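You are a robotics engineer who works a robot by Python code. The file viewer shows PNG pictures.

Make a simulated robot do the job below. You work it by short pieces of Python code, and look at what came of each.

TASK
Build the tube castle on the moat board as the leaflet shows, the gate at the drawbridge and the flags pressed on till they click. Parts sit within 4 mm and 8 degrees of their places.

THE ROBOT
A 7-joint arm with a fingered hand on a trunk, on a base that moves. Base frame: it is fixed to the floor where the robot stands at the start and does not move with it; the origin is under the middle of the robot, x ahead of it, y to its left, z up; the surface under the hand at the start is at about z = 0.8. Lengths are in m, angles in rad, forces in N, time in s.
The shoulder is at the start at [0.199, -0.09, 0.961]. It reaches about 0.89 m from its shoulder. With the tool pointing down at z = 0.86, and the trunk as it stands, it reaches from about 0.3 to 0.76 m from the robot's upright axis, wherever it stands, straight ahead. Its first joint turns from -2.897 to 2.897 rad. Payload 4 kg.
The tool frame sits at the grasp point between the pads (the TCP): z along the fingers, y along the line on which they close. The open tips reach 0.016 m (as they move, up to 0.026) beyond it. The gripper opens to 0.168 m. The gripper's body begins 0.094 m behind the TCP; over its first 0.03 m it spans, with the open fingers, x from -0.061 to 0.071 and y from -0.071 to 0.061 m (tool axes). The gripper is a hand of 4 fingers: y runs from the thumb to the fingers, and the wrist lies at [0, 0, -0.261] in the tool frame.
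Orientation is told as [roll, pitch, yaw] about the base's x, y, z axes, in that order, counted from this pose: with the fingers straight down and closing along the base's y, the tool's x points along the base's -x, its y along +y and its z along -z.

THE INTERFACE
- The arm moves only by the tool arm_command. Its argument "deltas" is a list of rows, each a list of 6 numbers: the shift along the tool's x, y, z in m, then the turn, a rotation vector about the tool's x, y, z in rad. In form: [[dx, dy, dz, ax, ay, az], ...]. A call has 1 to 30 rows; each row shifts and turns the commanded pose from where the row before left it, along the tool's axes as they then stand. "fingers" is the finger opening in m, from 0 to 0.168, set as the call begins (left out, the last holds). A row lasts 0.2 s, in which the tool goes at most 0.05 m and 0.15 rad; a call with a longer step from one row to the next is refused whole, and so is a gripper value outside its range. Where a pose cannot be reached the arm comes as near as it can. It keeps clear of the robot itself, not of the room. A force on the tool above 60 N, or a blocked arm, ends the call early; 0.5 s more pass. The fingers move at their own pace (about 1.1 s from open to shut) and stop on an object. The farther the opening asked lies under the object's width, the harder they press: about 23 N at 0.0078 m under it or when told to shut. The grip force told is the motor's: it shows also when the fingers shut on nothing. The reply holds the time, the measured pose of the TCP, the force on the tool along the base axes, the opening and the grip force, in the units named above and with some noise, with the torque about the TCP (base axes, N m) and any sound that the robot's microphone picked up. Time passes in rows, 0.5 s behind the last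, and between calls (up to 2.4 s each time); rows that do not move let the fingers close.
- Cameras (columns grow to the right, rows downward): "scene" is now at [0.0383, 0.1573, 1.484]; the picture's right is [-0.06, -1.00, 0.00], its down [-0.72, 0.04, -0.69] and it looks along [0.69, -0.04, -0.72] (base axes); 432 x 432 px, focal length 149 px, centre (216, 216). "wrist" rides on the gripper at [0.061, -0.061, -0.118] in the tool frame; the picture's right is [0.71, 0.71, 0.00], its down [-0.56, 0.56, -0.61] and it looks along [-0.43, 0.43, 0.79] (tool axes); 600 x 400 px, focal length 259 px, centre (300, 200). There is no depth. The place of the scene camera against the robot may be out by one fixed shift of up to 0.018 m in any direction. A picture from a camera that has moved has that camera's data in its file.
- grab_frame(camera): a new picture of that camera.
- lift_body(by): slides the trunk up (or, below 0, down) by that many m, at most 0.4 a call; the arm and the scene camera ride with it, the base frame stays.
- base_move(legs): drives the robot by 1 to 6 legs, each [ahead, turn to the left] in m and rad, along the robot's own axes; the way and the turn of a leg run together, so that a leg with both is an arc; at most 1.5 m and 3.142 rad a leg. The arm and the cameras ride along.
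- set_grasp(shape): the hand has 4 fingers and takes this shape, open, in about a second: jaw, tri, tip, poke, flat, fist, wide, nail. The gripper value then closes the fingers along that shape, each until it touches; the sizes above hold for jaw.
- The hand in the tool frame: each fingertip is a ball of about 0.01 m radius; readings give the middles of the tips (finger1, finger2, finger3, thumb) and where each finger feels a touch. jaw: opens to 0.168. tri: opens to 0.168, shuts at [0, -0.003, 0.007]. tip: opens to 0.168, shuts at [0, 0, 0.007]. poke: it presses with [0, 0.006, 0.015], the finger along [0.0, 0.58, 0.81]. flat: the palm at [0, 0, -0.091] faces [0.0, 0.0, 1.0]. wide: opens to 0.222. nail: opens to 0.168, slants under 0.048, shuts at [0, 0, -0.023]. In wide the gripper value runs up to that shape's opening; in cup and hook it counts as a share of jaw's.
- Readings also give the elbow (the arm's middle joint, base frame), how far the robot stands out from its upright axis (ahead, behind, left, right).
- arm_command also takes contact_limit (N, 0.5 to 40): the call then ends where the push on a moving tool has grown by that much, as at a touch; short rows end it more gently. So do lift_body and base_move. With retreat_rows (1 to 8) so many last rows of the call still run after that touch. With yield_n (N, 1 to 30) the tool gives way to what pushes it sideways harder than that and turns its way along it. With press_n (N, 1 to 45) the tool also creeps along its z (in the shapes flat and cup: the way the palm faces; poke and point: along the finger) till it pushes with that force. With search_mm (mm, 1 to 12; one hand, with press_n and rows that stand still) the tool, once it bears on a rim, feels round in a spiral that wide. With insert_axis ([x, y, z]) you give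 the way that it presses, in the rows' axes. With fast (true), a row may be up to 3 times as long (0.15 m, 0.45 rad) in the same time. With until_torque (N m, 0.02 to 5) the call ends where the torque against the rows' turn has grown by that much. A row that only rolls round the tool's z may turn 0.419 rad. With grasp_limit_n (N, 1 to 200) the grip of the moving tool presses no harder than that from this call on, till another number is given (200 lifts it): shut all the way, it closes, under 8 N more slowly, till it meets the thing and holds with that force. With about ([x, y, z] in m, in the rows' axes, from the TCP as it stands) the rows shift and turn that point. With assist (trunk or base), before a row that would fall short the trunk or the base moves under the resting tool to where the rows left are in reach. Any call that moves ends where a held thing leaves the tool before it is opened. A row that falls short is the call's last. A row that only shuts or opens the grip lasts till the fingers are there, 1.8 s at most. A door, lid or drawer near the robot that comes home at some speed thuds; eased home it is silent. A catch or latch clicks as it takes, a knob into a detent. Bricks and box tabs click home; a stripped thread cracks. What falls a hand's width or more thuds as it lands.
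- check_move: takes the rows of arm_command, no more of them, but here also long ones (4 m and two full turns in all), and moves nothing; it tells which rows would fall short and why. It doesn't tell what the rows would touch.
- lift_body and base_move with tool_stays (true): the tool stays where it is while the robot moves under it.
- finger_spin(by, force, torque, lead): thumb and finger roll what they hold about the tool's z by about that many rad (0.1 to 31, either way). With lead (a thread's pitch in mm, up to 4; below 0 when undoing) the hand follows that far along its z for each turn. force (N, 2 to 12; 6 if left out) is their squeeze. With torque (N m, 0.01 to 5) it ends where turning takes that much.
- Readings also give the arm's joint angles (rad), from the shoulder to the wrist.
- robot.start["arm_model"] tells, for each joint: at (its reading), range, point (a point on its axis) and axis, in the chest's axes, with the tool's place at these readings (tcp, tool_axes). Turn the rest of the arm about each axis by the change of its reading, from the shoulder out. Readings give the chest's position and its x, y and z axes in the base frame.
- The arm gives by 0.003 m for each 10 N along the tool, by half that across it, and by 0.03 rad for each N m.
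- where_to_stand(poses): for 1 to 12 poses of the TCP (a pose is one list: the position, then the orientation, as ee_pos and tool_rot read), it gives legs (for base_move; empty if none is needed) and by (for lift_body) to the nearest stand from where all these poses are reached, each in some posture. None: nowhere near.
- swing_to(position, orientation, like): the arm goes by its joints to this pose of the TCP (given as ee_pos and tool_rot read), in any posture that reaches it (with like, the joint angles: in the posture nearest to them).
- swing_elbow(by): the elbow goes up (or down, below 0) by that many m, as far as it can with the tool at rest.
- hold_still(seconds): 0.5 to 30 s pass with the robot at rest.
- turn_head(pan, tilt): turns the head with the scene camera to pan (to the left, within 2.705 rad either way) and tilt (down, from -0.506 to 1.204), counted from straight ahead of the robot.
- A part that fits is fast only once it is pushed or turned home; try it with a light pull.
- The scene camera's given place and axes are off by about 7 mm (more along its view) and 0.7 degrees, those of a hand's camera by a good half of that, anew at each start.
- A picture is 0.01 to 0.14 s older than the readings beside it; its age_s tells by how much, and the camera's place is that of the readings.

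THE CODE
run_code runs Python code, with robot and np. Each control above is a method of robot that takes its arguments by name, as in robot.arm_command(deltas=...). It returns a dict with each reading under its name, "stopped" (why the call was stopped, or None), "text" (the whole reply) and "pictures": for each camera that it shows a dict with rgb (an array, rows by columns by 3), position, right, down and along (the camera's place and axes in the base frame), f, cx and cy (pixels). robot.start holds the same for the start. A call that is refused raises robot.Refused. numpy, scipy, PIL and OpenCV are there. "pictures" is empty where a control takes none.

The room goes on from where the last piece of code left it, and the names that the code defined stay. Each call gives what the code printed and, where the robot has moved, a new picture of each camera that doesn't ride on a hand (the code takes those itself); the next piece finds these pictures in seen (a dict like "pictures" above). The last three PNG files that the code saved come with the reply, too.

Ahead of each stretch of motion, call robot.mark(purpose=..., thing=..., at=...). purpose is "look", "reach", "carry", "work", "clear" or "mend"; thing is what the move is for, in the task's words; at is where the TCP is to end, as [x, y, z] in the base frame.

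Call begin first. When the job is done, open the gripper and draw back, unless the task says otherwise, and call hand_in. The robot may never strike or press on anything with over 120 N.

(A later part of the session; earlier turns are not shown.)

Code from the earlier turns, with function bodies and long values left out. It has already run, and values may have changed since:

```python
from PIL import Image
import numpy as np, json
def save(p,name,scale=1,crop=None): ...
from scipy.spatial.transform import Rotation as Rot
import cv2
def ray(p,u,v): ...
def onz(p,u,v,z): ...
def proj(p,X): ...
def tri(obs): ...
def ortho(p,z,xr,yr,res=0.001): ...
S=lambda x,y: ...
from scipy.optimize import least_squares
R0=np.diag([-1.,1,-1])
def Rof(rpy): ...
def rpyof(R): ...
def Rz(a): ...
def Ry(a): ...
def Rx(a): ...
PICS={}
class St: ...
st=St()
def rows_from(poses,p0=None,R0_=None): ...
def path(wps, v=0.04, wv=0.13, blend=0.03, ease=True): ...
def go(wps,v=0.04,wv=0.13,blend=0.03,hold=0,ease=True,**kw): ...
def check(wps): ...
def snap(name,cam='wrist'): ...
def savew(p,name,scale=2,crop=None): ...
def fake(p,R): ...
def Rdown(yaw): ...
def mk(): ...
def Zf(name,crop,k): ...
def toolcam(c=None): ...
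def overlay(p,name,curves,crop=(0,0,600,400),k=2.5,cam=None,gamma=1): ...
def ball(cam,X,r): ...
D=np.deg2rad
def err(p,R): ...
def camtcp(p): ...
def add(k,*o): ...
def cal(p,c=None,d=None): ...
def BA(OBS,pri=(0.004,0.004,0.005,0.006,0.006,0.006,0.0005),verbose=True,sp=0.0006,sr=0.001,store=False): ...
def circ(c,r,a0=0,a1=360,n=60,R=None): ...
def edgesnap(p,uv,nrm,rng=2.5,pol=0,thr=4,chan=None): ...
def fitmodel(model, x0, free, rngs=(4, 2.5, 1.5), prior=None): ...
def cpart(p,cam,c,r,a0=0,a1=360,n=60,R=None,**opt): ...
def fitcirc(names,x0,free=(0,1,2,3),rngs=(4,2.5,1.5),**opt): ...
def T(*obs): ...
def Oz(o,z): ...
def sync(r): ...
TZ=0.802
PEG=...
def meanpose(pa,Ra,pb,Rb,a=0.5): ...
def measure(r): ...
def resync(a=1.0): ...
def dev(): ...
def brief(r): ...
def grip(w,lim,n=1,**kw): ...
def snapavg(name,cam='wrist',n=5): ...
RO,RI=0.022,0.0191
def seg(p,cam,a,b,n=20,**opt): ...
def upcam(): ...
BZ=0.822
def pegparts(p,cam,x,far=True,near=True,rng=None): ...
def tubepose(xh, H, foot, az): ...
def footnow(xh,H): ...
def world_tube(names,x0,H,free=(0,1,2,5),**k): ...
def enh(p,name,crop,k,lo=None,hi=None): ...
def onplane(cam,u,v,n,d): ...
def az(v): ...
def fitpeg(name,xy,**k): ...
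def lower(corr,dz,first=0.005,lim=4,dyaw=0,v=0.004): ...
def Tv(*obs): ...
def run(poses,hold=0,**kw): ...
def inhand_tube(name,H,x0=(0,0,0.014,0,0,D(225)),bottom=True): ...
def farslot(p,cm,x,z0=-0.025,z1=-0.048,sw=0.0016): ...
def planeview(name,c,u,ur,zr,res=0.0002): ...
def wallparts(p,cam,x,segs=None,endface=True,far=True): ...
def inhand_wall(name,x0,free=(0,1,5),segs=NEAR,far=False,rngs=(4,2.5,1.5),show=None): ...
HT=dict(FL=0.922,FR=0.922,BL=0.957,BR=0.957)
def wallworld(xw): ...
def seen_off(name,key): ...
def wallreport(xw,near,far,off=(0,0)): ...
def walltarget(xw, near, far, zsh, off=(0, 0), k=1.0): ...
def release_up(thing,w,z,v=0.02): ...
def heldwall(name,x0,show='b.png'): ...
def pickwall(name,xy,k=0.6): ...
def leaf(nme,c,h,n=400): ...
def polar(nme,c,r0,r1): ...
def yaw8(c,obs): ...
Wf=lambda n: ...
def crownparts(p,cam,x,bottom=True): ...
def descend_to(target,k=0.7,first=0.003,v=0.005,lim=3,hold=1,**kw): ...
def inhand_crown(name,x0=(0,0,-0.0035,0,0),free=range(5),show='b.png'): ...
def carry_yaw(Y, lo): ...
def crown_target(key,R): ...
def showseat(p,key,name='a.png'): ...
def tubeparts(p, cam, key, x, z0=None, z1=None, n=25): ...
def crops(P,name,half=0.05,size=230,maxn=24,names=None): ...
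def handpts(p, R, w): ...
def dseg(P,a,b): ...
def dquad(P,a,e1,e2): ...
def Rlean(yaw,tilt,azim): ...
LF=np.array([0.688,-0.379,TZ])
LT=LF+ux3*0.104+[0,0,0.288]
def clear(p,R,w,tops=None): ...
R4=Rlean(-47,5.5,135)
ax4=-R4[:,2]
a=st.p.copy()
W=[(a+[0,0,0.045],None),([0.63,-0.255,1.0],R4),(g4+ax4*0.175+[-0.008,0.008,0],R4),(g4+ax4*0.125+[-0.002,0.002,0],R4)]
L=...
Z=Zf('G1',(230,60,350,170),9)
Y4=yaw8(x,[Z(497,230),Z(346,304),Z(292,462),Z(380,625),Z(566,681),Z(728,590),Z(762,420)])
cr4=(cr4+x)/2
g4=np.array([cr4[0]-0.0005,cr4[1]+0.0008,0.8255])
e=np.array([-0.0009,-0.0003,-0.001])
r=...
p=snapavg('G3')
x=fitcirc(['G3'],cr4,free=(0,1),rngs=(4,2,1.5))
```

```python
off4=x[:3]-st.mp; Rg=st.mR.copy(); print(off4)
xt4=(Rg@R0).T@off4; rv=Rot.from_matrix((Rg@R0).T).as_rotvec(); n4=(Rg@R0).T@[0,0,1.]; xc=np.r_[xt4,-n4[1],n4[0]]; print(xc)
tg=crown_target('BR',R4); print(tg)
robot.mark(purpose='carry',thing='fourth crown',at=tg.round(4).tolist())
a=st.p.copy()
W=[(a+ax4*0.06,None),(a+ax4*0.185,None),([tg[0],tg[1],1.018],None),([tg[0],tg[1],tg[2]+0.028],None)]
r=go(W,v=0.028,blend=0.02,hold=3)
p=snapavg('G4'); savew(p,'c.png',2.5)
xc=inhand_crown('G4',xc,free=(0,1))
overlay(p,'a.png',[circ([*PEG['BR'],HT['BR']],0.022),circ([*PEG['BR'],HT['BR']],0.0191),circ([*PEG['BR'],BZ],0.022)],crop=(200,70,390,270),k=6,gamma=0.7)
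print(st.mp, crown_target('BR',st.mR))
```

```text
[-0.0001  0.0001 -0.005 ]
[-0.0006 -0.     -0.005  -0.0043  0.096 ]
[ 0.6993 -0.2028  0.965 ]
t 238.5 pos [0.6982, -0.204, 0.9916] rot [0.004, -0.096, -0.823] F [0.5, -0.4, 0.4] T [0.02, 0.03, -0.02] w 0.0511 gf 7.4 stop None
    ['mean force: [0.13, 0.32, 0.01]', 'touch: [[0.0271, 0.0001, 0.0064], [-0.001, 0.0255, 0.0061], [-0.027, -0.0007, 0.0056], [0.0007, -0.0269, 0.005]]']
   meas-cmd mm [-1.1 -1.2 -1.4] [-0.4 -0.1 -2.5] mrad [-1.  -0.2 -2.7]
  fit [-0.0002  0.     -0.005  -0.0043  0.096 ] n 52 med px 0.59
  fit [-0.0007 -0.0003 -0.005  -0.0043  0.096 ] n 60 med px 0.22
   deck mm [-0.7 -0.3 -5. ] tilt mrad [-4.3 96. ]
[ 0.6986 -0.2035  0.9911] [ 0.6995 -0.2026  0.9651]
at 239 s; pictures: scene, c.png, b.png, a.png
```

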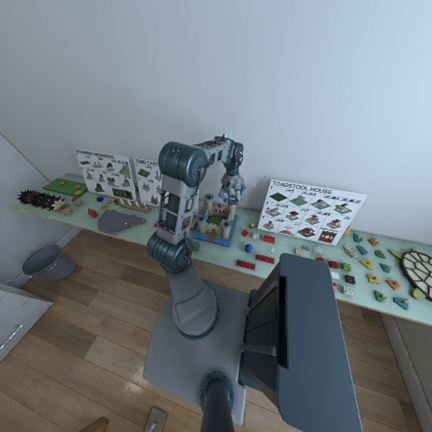

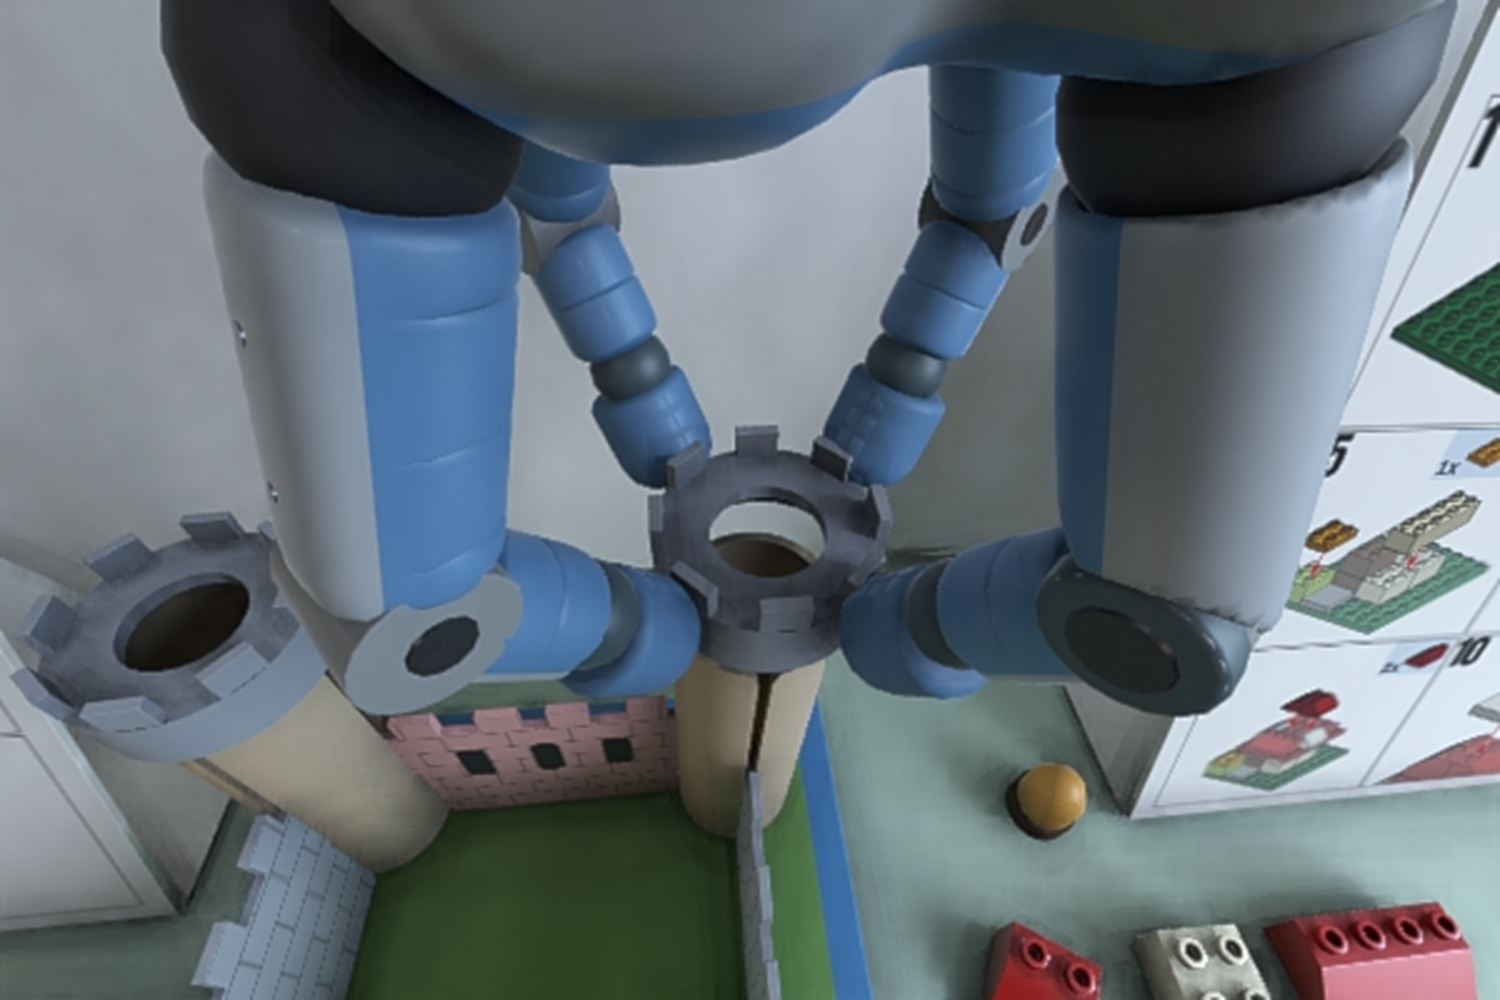

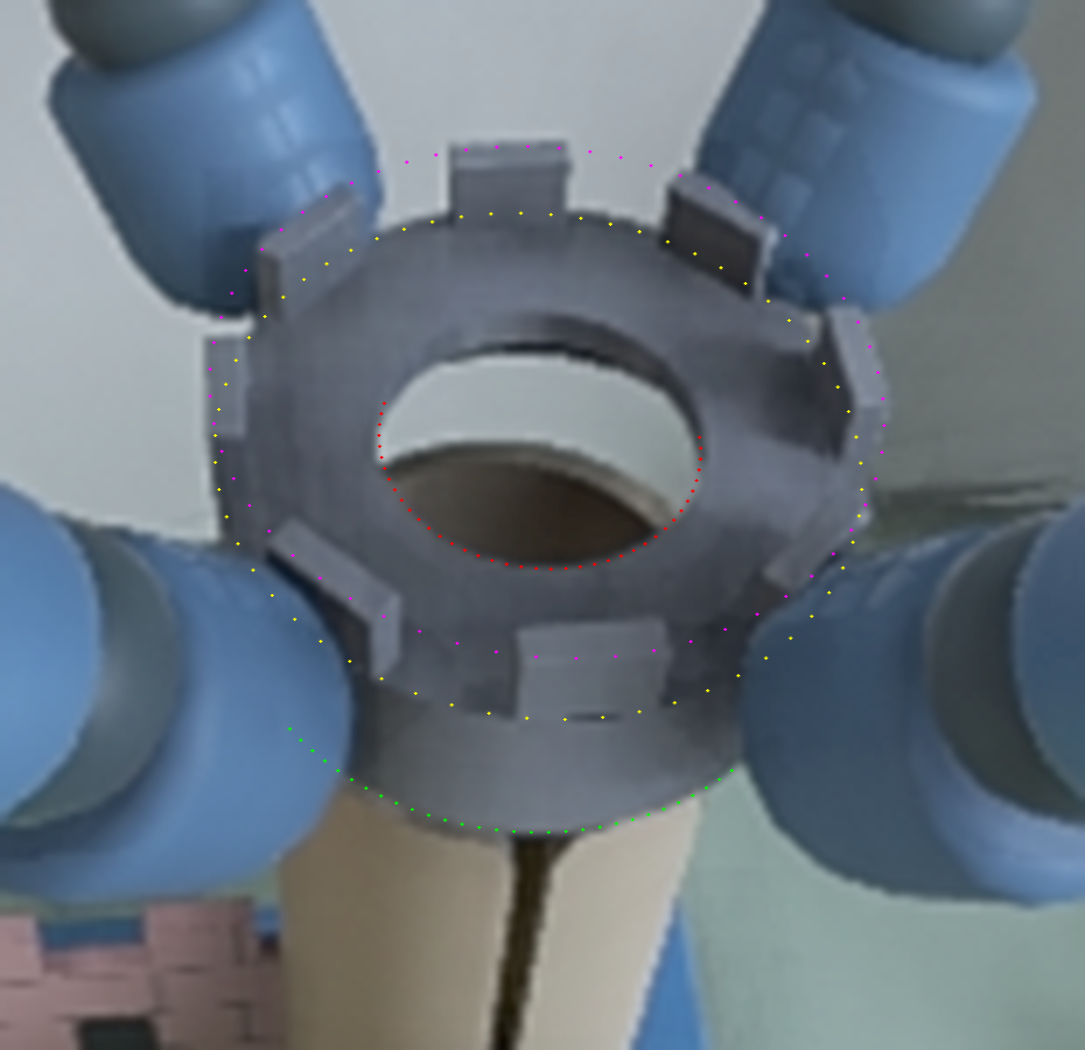

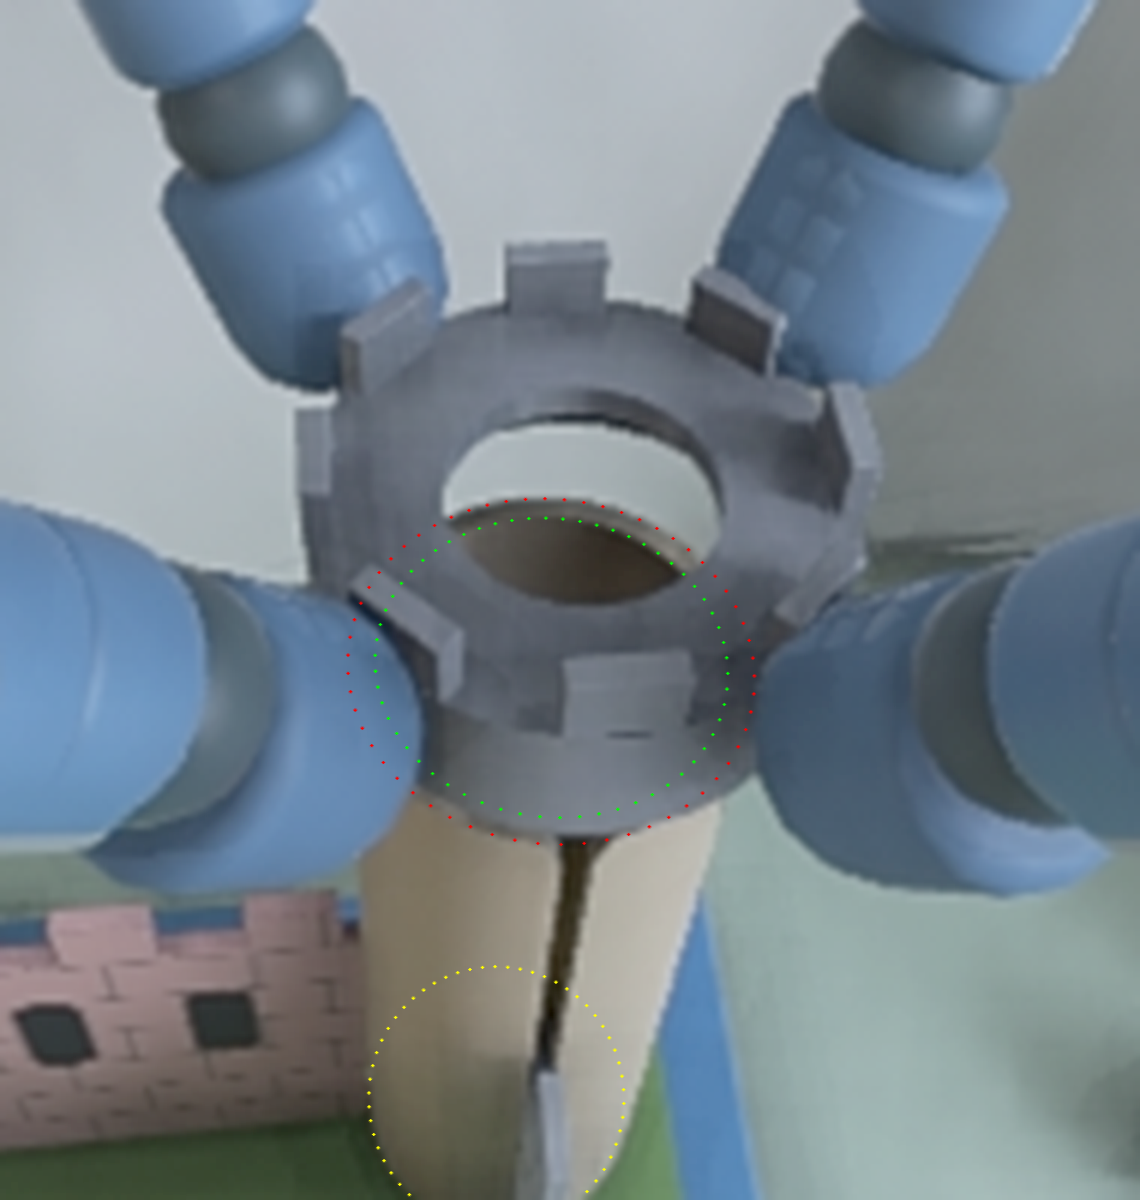

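```python
def tubetop(nm,key,z0,z1,far=40,show='a.png'):
    p=PICS[nm]; c_=cal(p); v=np.r_[PEG[key],0]-c_['position']; an=np.rad2deg(np.arctan2(v[1],v[0]))
    def model(x):
        o=tubeparts(p,c_,key,[x[0],x[1],x[0],x[1]],z0,z1,15)[:2]
        o.append(cpart(p,c_,[x[0],x[1],HT[key]],RO,an-far,an+far*0.6,25,thr=6)); return o
    x,_=fitmodel(model,PEG[key],(0,1),rngs=(3,2,1.2))
    if show: overlay(p,show,[q[2] for q in model(x)],crop=(200,70,390,270),k=6,gamma=0.7)
    print('  seen-known',np.round((x-PEG[key])*1000,1)); return x-PEG[key]
s=tubetop('G4','BR',0.885,0.918)
print(crown_target('BR',st.mR)[:2]+s-st.mp[:2], st.mp-st.p)
```

```text
fit [ 0.6993 -0.2031] n 54 med px 0.21
  seen-known [ 0.1 -0.4]
[0.0011 0.0004] [-0.0007 -0.0007 -0.002 ]
at 239 s; pictures: a.png
```

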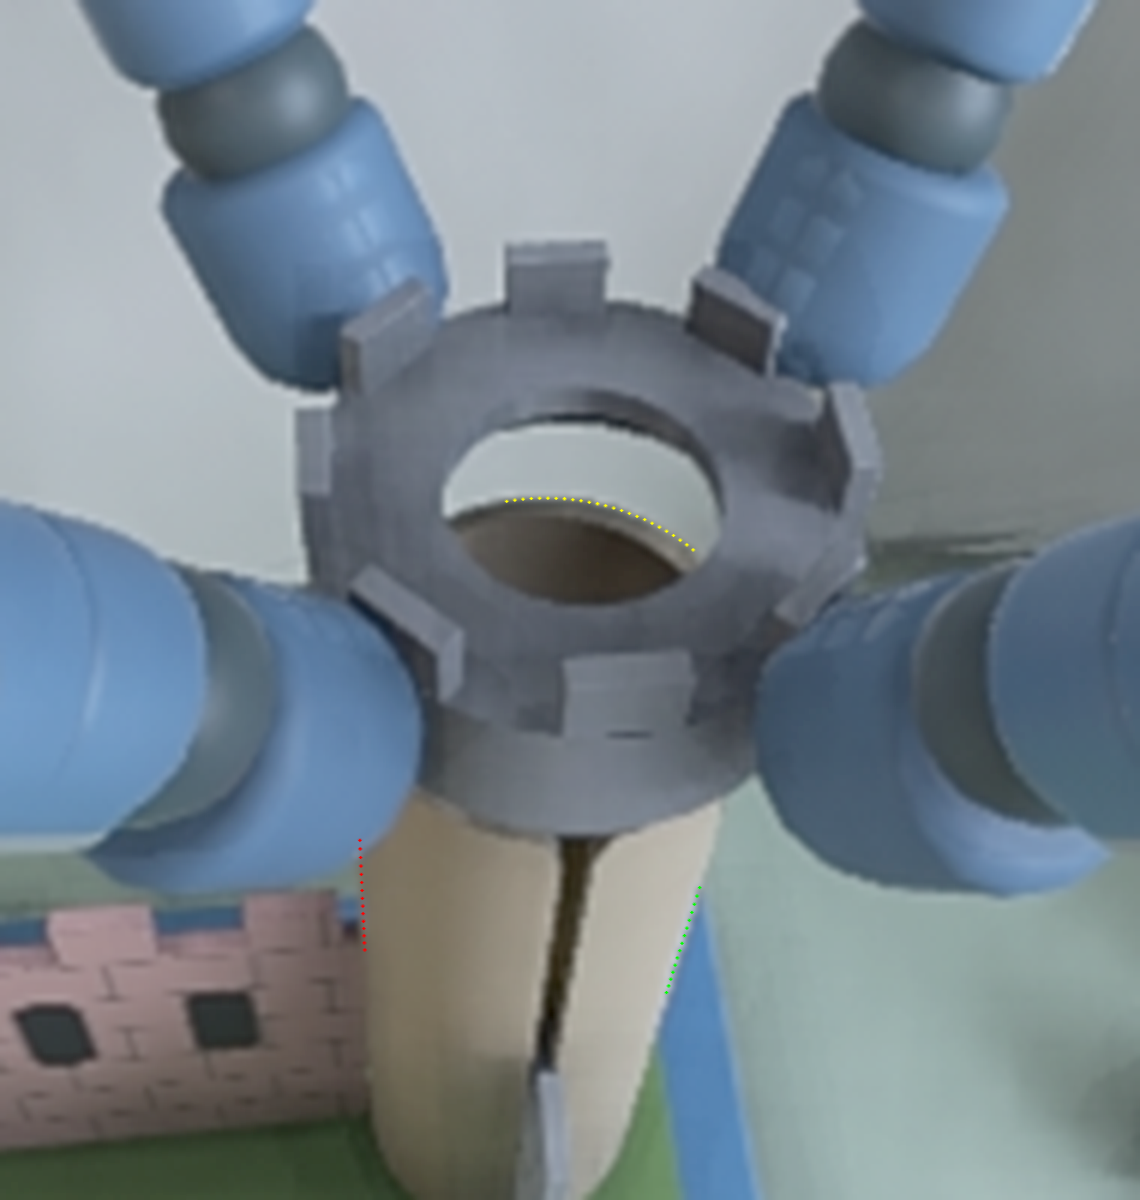

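```python
r=go([(st.p+[0.0005,0.0006,-0.004],None),(st.p+[0.0005,0.0006,-0.010],None)],v=0.004,blend=0,ease=False,contact_limit=3)
p=snapavg('G5'); s=tubetop('G5','BR',0.88,0.91)
print(crown_target('BR',st.mR)-st.mp+np.r_[s,0], st.mp-st.p)
```

```text
t 239.6 pos [0.6997, -0.2042, 0.9818] rot [0.004, -0.096, -0.823] F [0.3, -0.5, 0.1] T [0.02, 0.02, 0.0] w 0.0511 gf 7.8 stop None
    ['touch: [[0.0276, 0.0002, 0.0071], [-0.0007, 0.0253, 0.0067], [-0.027, -0.0008, 0.0057], [0.001, -0.0261, 0.0061]]']
   meas-cmd mm [-0.1 -2.  -1.2] [-0.9 -0.1 -0.8] mrad [ 0.6 -1.1 -1.7]
  fit [ 0.6993 -0.2034] n 54 med px 0.19
  seen-known [ 0.1 -0.7]
[ 0.0004 -0.0001 -0.017 ] [-0.0005 -0.001  -0.001 ]
at 240 s; pictures: scene, a.png
```

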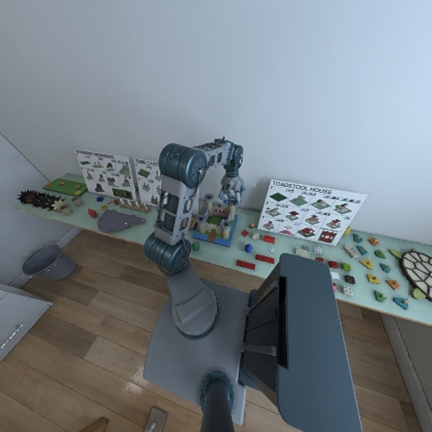

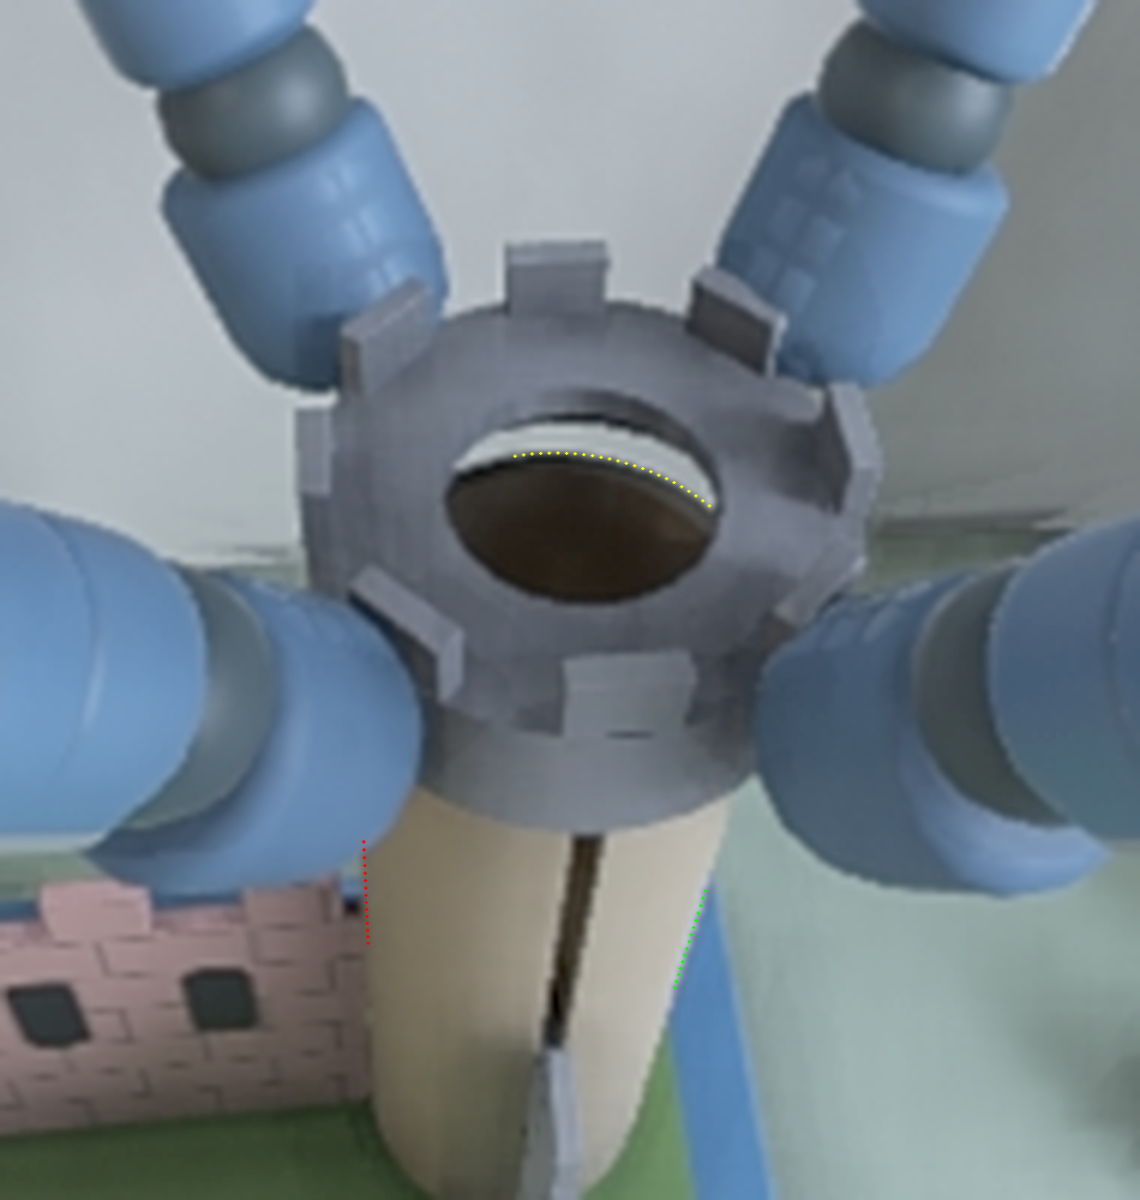

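```python
r=go([(st.p+[0,0,-0.021],None)],v=0.004,blend=0,ease=False,contact_limit=5)
p=snapavg('G6'); showseat(p,'BR'); print(st.mp-crown_target('BR',st.mR))
```

```text
t 241.6 pos [0.6982, -0.2023, 0.9656] rot [0.004, -0.096, -0.823] F [0.4, 0.1, 2.6] T [0.01, 0.03, -0.03] w 0.0514 gf 7.1 stop stopped in row 6: the force on the tool changed by as much as was asked; the commanded pose now lies on the row's line, as far along as the tool got
    ['touch: [[0.0264, -0.0003, 0.0078], [-0.0008, 0.0263, 0.0066], [-0.026, -0.0016, 0.0056], [0.0016, -0.0268, 0.0057]]', "stopped in row 6: the force on the tool changed by as much as was asked; the commanded pose now lies on the row's line, as far along as the tool got"]
   meas-cmd mm [-1.6 -0.1  0. ] [-1.  -0.2 -0. ] mrad [-0.  -0.8 -2.1]
[-0.001   0.0003  0.0005]
at 242 s; pictures: scene, a.png
```

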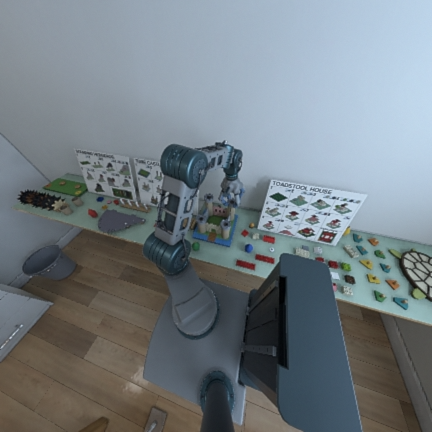

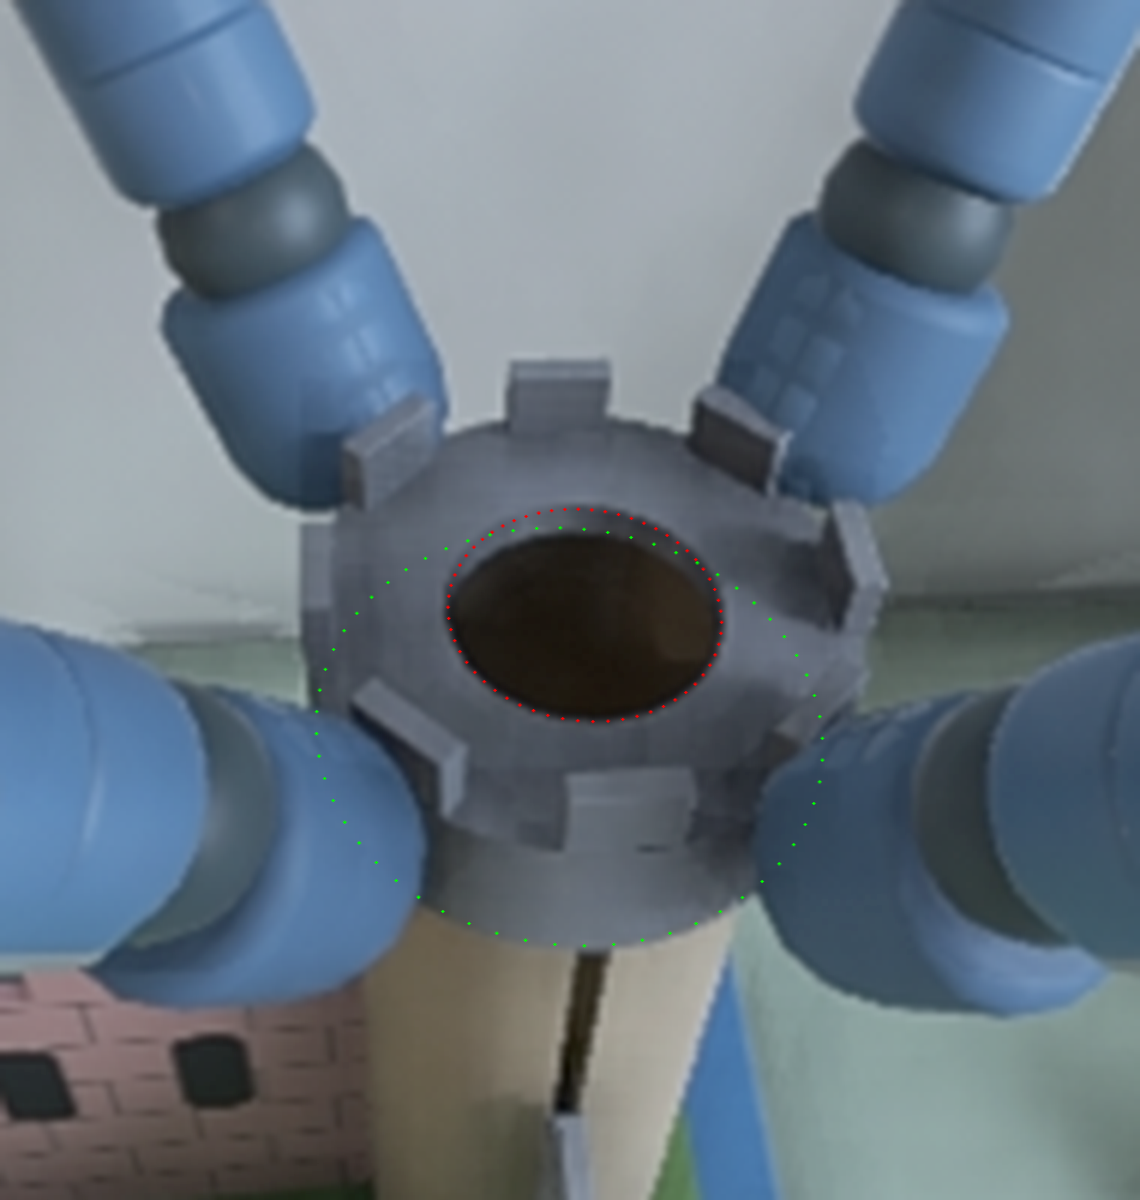

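```python
def cropat(nm,P,half,size=700,gamma=0.7):
    p=PICS[nm]; c_=cal(p); d=(np.asarray(P)-c_['position'])@c_['along']; u,v=proj(c_,np.asarray(P)[None])[0]; h=int(half*c_['f']/d)
    return (int(u-h),int(v-h),int(u+h),int(v+h)),size/(2*h)
def multi(items,name,curves=(),size=700,gamma=0.7,cols=2):
    ims=[];Zs=[]
    for nm,P,half in items:
        cr,k=cropat(nm,P,half,size); overlay(PICS[nm],'t.png',curves,crop=cr,k=k+1e-9,gamma=gamma); ims.append(np.array(Image.open('t.png').resize((size,size)))); Zs.append(Zf(nm,cr,k))
    while len(ims)%cols: ims.append(ims[0]*0)
    Image.fromarray(np.vstack([np.hstack(ims[i:i+cols]) for i in range(0,len(ims),cols)])).save(name); import os; os.remove('t.png')
    return lambda x,y:Zs[int(y//size)*cols+int(x//size)](x%size,y%size)
G0=[0.455,-0.105,0.842]
M=multi([(n,G0,0.06) for n in('F','C5','Q','C9')],'a.png')
```

```text
at 242 s; pictures: a.png
```

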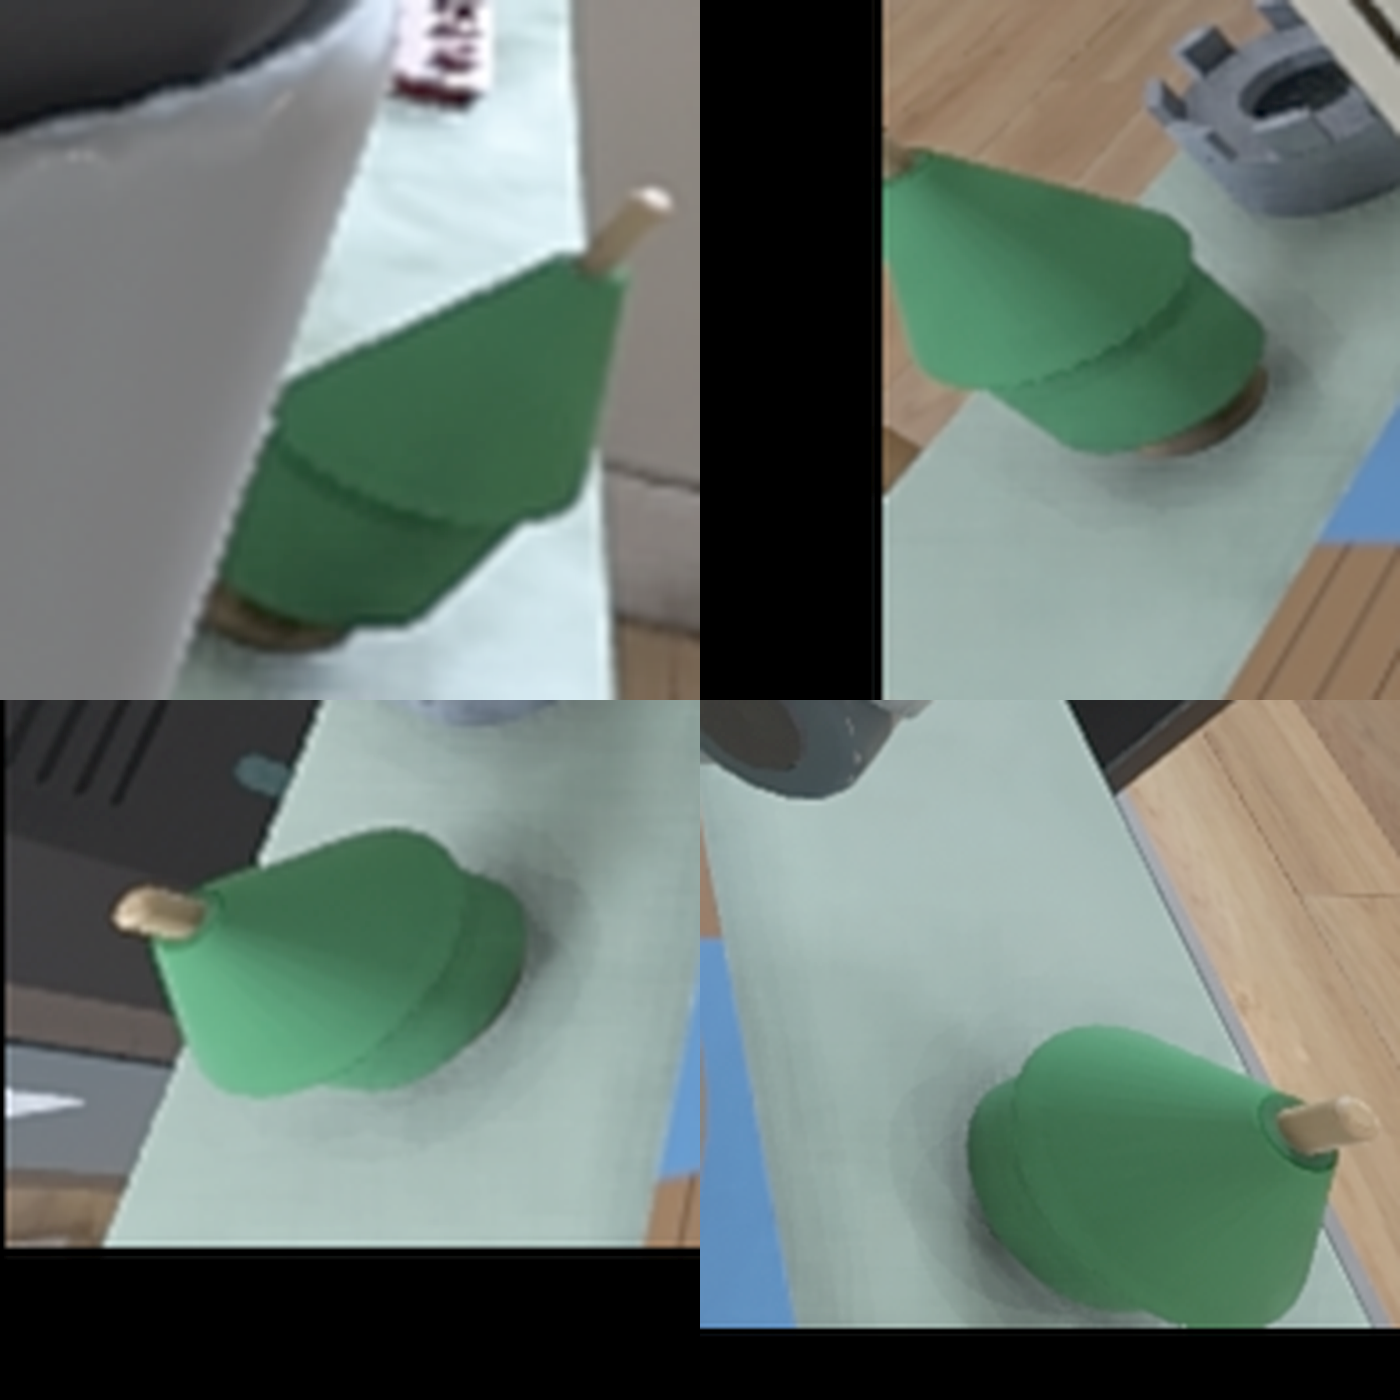

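```python
pin=Tv(M(652,203),M(137,910),M(1357,1118)); top=Tv(M(592,268),M(186,920),M(1298,1130))
def fitring(pts,c,x0):
    def res(y):
        o=[]
        for q in pts:
            P_=Oz(M(*q),y[0]); o.append(np.linalg.norm(P_[:2]-c[:2])-y[1])
        return np.array(o)*1000
    o=least_squares(res,x0,x_scale=1e-3); print(o.x,np.round(o.fun,1)); return o.x
c=(pin+top)/2
eave=fitring([(278,415),(340,475),(430,518),(520,521),(575,500),(1190,250),(1160,325),(1060,375),(960,387),(395,828),(460,890),(430,990),(340,1075),(255,1097),(1100,1025),(1020,1085),(1050,1215),(1160,1315)],c,[0.838,0.021])
drum=fitring([(235,585),(300,617),(400,625),(1265,340),(1210,415),(1100,452),(525,935),(480,1025),(390,1088),(968,1150),(1010,1250),(1100,1308)],c,[0.814,0.018])
stub=fitring([(215,625),(280,652),(345,638),(1268,380),(1235,430),(1170,455)],c,[0.802,0.012])
```

```text
[ 0.4411 -0.0895  0.8794] 1.9
[ 0.4409 -0.0893  0.8694] 1.5
[0.8381 0.0216] [-2.2 -3.  -0.6 -1.5  0.2 -0.1  4.1  1.9  0.1 -0.   0.7  1.4  0.9 -0.6
 -0.4 -0.6 -0.2 -0.1]
[0.8149 0.0192] [-1.1 -0.6 -1.   0.6  1.9  0.3  1.1  0.1 -0.5 -0.3  0.  -0.5]
[0.8041 0.0132] [-0.9 -0.5 -0.5  0.4  1.4  0.2]
at 242 s; pictures: none, as the robot has not moved
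```

```python
from scipy import ndimage as ndi
def colmask(p,col):
    a=p['rgb'].astype(float)+3; R_,G_,B_=a[...,0],a[...,1],a[...,2]; S=a.sum(2)
    return {'green':(G_-R_)/S/0.11,'blue':(B_-R_)/S/0.30*(B_>1.5*G_),'red':(R_-G_)/S/0.18,'yellow':(R_+G_-2*B_)/S/0.28}[col]
def outline(nm,col,P,half=0.05,up=6):
    p=PICS[nm]; (u0,v0,u1,v1),_=cropat(nm,P,half); u0=max(u0,0);v0=max(v0,0);u1=min(u1,600);v1=min(v1,400)
    q=dict(rgb=np.array(Image.fromarray(p['rgb']).crop((u0,v0,u1,v1)).resize(((u1-u0)*up,(v1-v0)*up),Image.BICUBIC)))
    m=(colmask(q,col)>1).astype(np.uint8); cs,_=cv2.findContours(m,cv2.RETR_EXTERNAL,cv2.CHAIN_APPROX_NONE)
    c_=max(cs,key=cv2.contourArea)[::up,0].astype(float); k=(c_[:,0]>up)&(c_[:,1]>up)&(c_[:,0]<m.shape[1]-up-1)&(c_[:,1]<m.shape[0]-up-1)
    return (c_[k]+0.5)/up+[u0,v0]
def sdhull(uv,pts):
    h=uv[cv2.convexHull(uv.astype(np.float32),returnPoints=False)[:,0]]; e=np.roll(h,-1,0)-h; n=np.stack([e[:,1],-e[:,0]],1); n/=np.linalg.norm(n,axis=1)[:,None]+1e-12
    if ((h.mean(0)-h)*n).sum(1).mean()>0: n=-n
    return ((pts[:,None]-h[None])*n[None]).sum(2).max(1)
RF=dict(zd=0.012,rd=0.0185,ze=0.036,re=0.0215,zt=0.067,rt=0.005)
def roofrings(b,g,R=np.eye(3),n=72):
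    f=lambda z,r:circ(np.asarray(b)+R@[0,0,z],r,n=n,R=R)
    return np.vstack([f(g['zd'],g['rd']),f(g['ze'],g['rd'])]),np.vstack([f(g['ze'],g['re']),f(g['zt'],g['rt'])])
def roofsd(cam,b,g,pts,R=np.eye(3)):
    A,B=roofrings(b,g,R); return np.minimum(sdhull(proj(cam,A),pts),sdhull(proj(cam,B),pts))
NM=['F','C5','Q','N','C9','C3','C4','U','C8','F1']; G0=[0.441,-0.0894,0.84]
OL={n:outline(n,'green',G0,0.06) for n in NM}; CM={n:cal(PICS[n]) for n in NM}; ks=list(RF)
def res(y):
    g=dict(zip(ks,y[2:8])); o=[]
    for i,n in enumerate(NM):
        d=y[8+3*i:11+3*i]; o.append(roofsd(CM[n],np.r_[y[:2],TZ]+d,g,OL[n])); o.append(d/0.0008*3)
    return np.concatenate(o)
o=least_squares(res,np.r_[G0[:2],list(RF.values()),np.zeros(3*len(NM))],loss='cauchy',f_scale=0.4,x_scale=1e-3)
print(o.x[:2],dict(zip(ks,o.x[2:8].round(4)))); print((o.x[8:].reshape(-1,3)*1000).round(1), np.median(np.abs(o.fun)))
RF=dict(zip(ks,o.x[2:8])); GR=np.r_[o.x[:2],TZ]
M=multi([(n,G0,0.06) for n in('F','C5','Q','C9')],'a.png',[*roofrings(GR,RF,n=40),circ(GR,0.012,n=30)])
```

```text
[ 0.4416 -0.0891] {'zd': np.float64(0.0104), 'rd': np.float64(0.0181), 'ze': np.float64(0.0351), 're': np.float64(0.0212), 'zt': np.float64(0.0634), 'rt': np.float64(0.0057)}
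[[ -3.4 -10.   -2.9]
 [ -1.6   0.   -0.9]
 [  0.2   0.1   0. ]
 [  0.   -0.1   0.8]
 [  0.7   0.    2.6]
 [ -0.   -0.   -0. ]
 [ -0.4  -0.6   0. ]
 [ -0.8  -1.6  -0.1]
 [  0.   -0.6   2.7]
 [ -0.    0.4   0. ]] 0.18462310604460935
at 242 s; pictures: a.png
```

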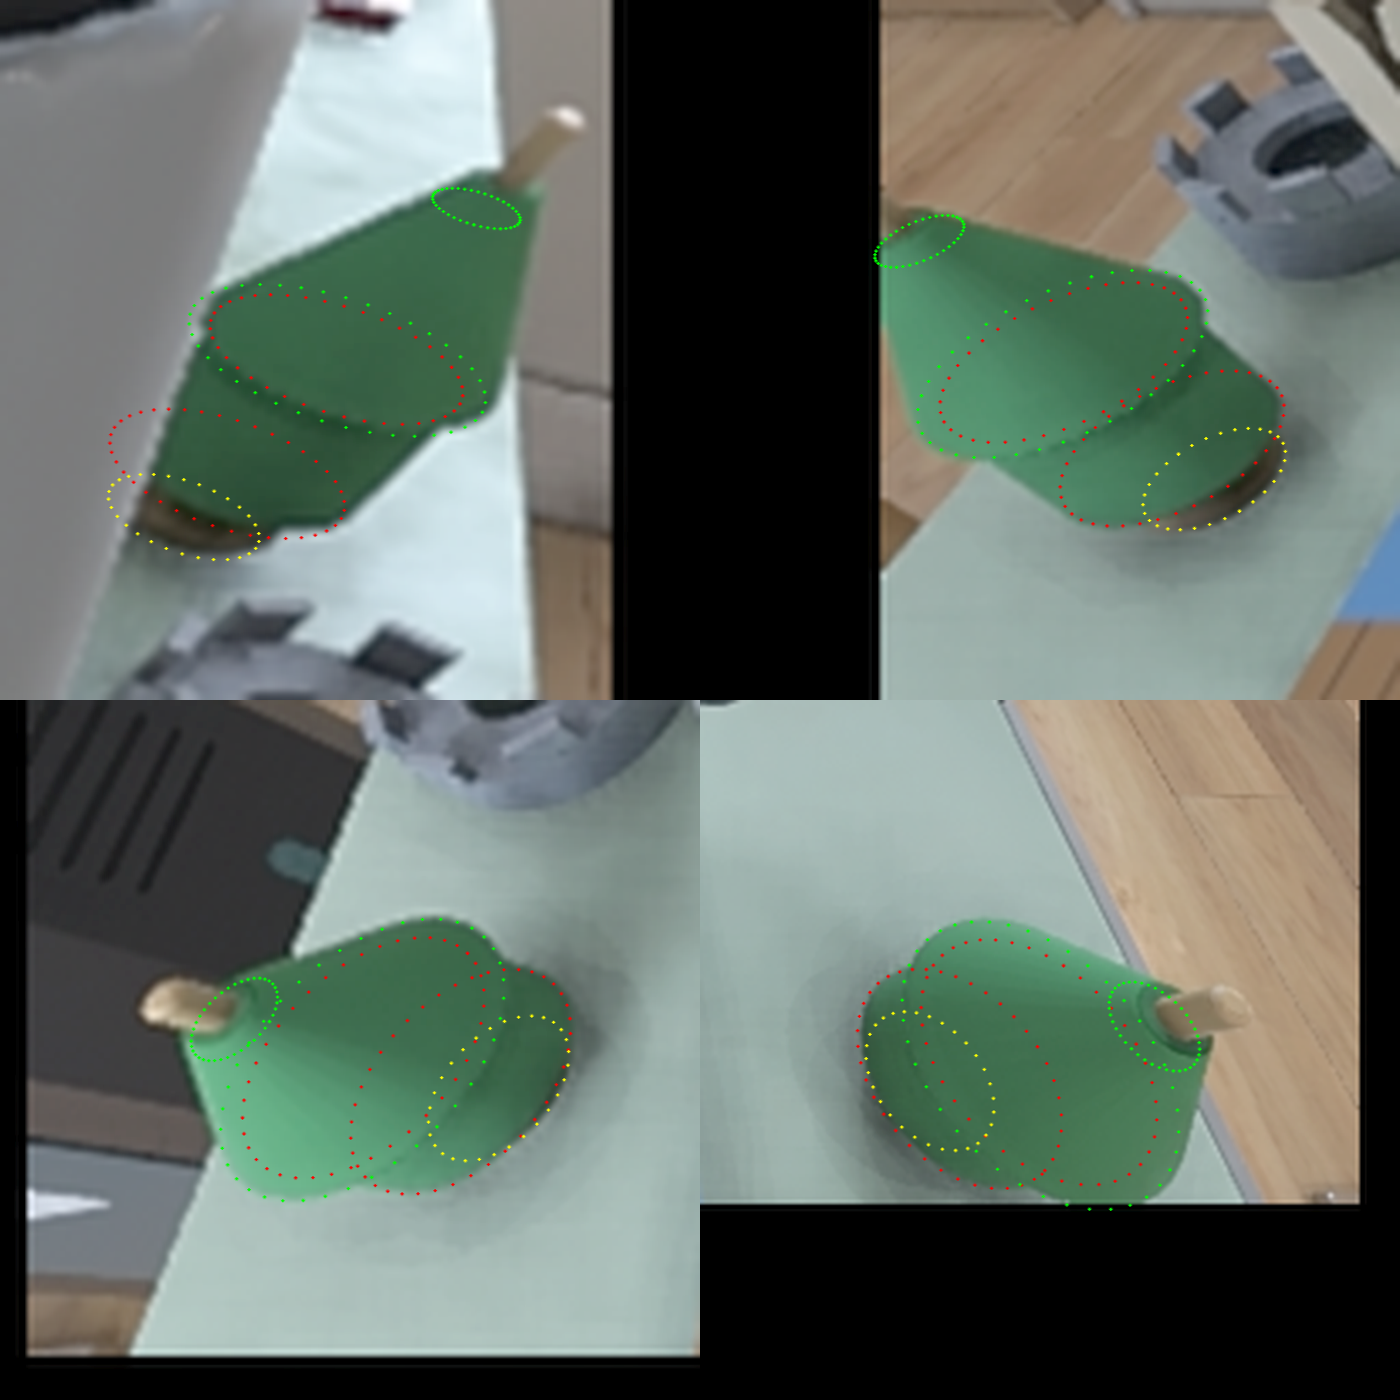

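```python
robot.mark(purpose='clear',thing='fourth crown',at=[0.698,-0.202,1.0])
r=grip(0.062,7.5,n=1)
RF.update(zd=0.011,ze=0.036,zt=0.066,rt=0.005,rd=0.018,re=0.021)
Rr=Rdown(D(-63.4)); Rp=Rdown(D(-55))
robot.mark(purpose='reach',thing='green roof',at=[float(GR[0]),float(GR[1]),0.837])
a=st.p.copy()
r=go([(a+ax4*0.045,None),([0.62,-0.165,1.005],Rp),([GR[0]+0.01,GR[1]-0.004,0.985],Rp),([GR[0],GR[1],0.92],Rp),([GR[0],GR[1],0.885],Rp)],v=0.04,blend=0.03,hold=2)
p=snapavg('H1'); savew(p,'c.png',2.5)
overlay(p,'a.png',[*roofrings(GR,RF,n=40),circ(GR,0.012,n=30),np.array([GR+[0,0,0.078]])],crop=(215,100,370,250),k=7,gamma=0.7)
```

```text
t 242.8 pos [0.6981, -0.2037, 0.9631] rot [0.004, -0.096, -0.823] F [-0.4, 0.7, 0.1] T [-0.01, 0.01, 0.01] w 0.0623 gf 0.0 stop None
    ['mean force: [0.24, -0.14, 1.35]']
   meas-cmd mm [-1.7 -1.5 -2.5] [-1.2  0.7 -1.7] mrad [ 0.4 -0.8 -2.3]
    tips [[0.0395, 0.0006, 0.0062], [0.0001, 0.0401, 0.0068], [-0.0398, -0.0003, 0.0077], [0.0, -0.0409, 0.006]]
t 245.9 pos [0.442, -0.0875, 0.8829] rot [0.002, 0.003, -0.96] F [0.9, -0.8, 0.4] T [0.03, 0.0, 0.0] w 0.0626 gf 0.0 stop None
    ['mean force: [0.22, -0.04, -0.23]']
   meas-cmd mm [ 0.4  1.6 -2.1] [ 1.3  3.3 -3.3] mrad [ 3.3 -1.   0.4]
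at 246 s; pictures: scene, c.png, a.png
```

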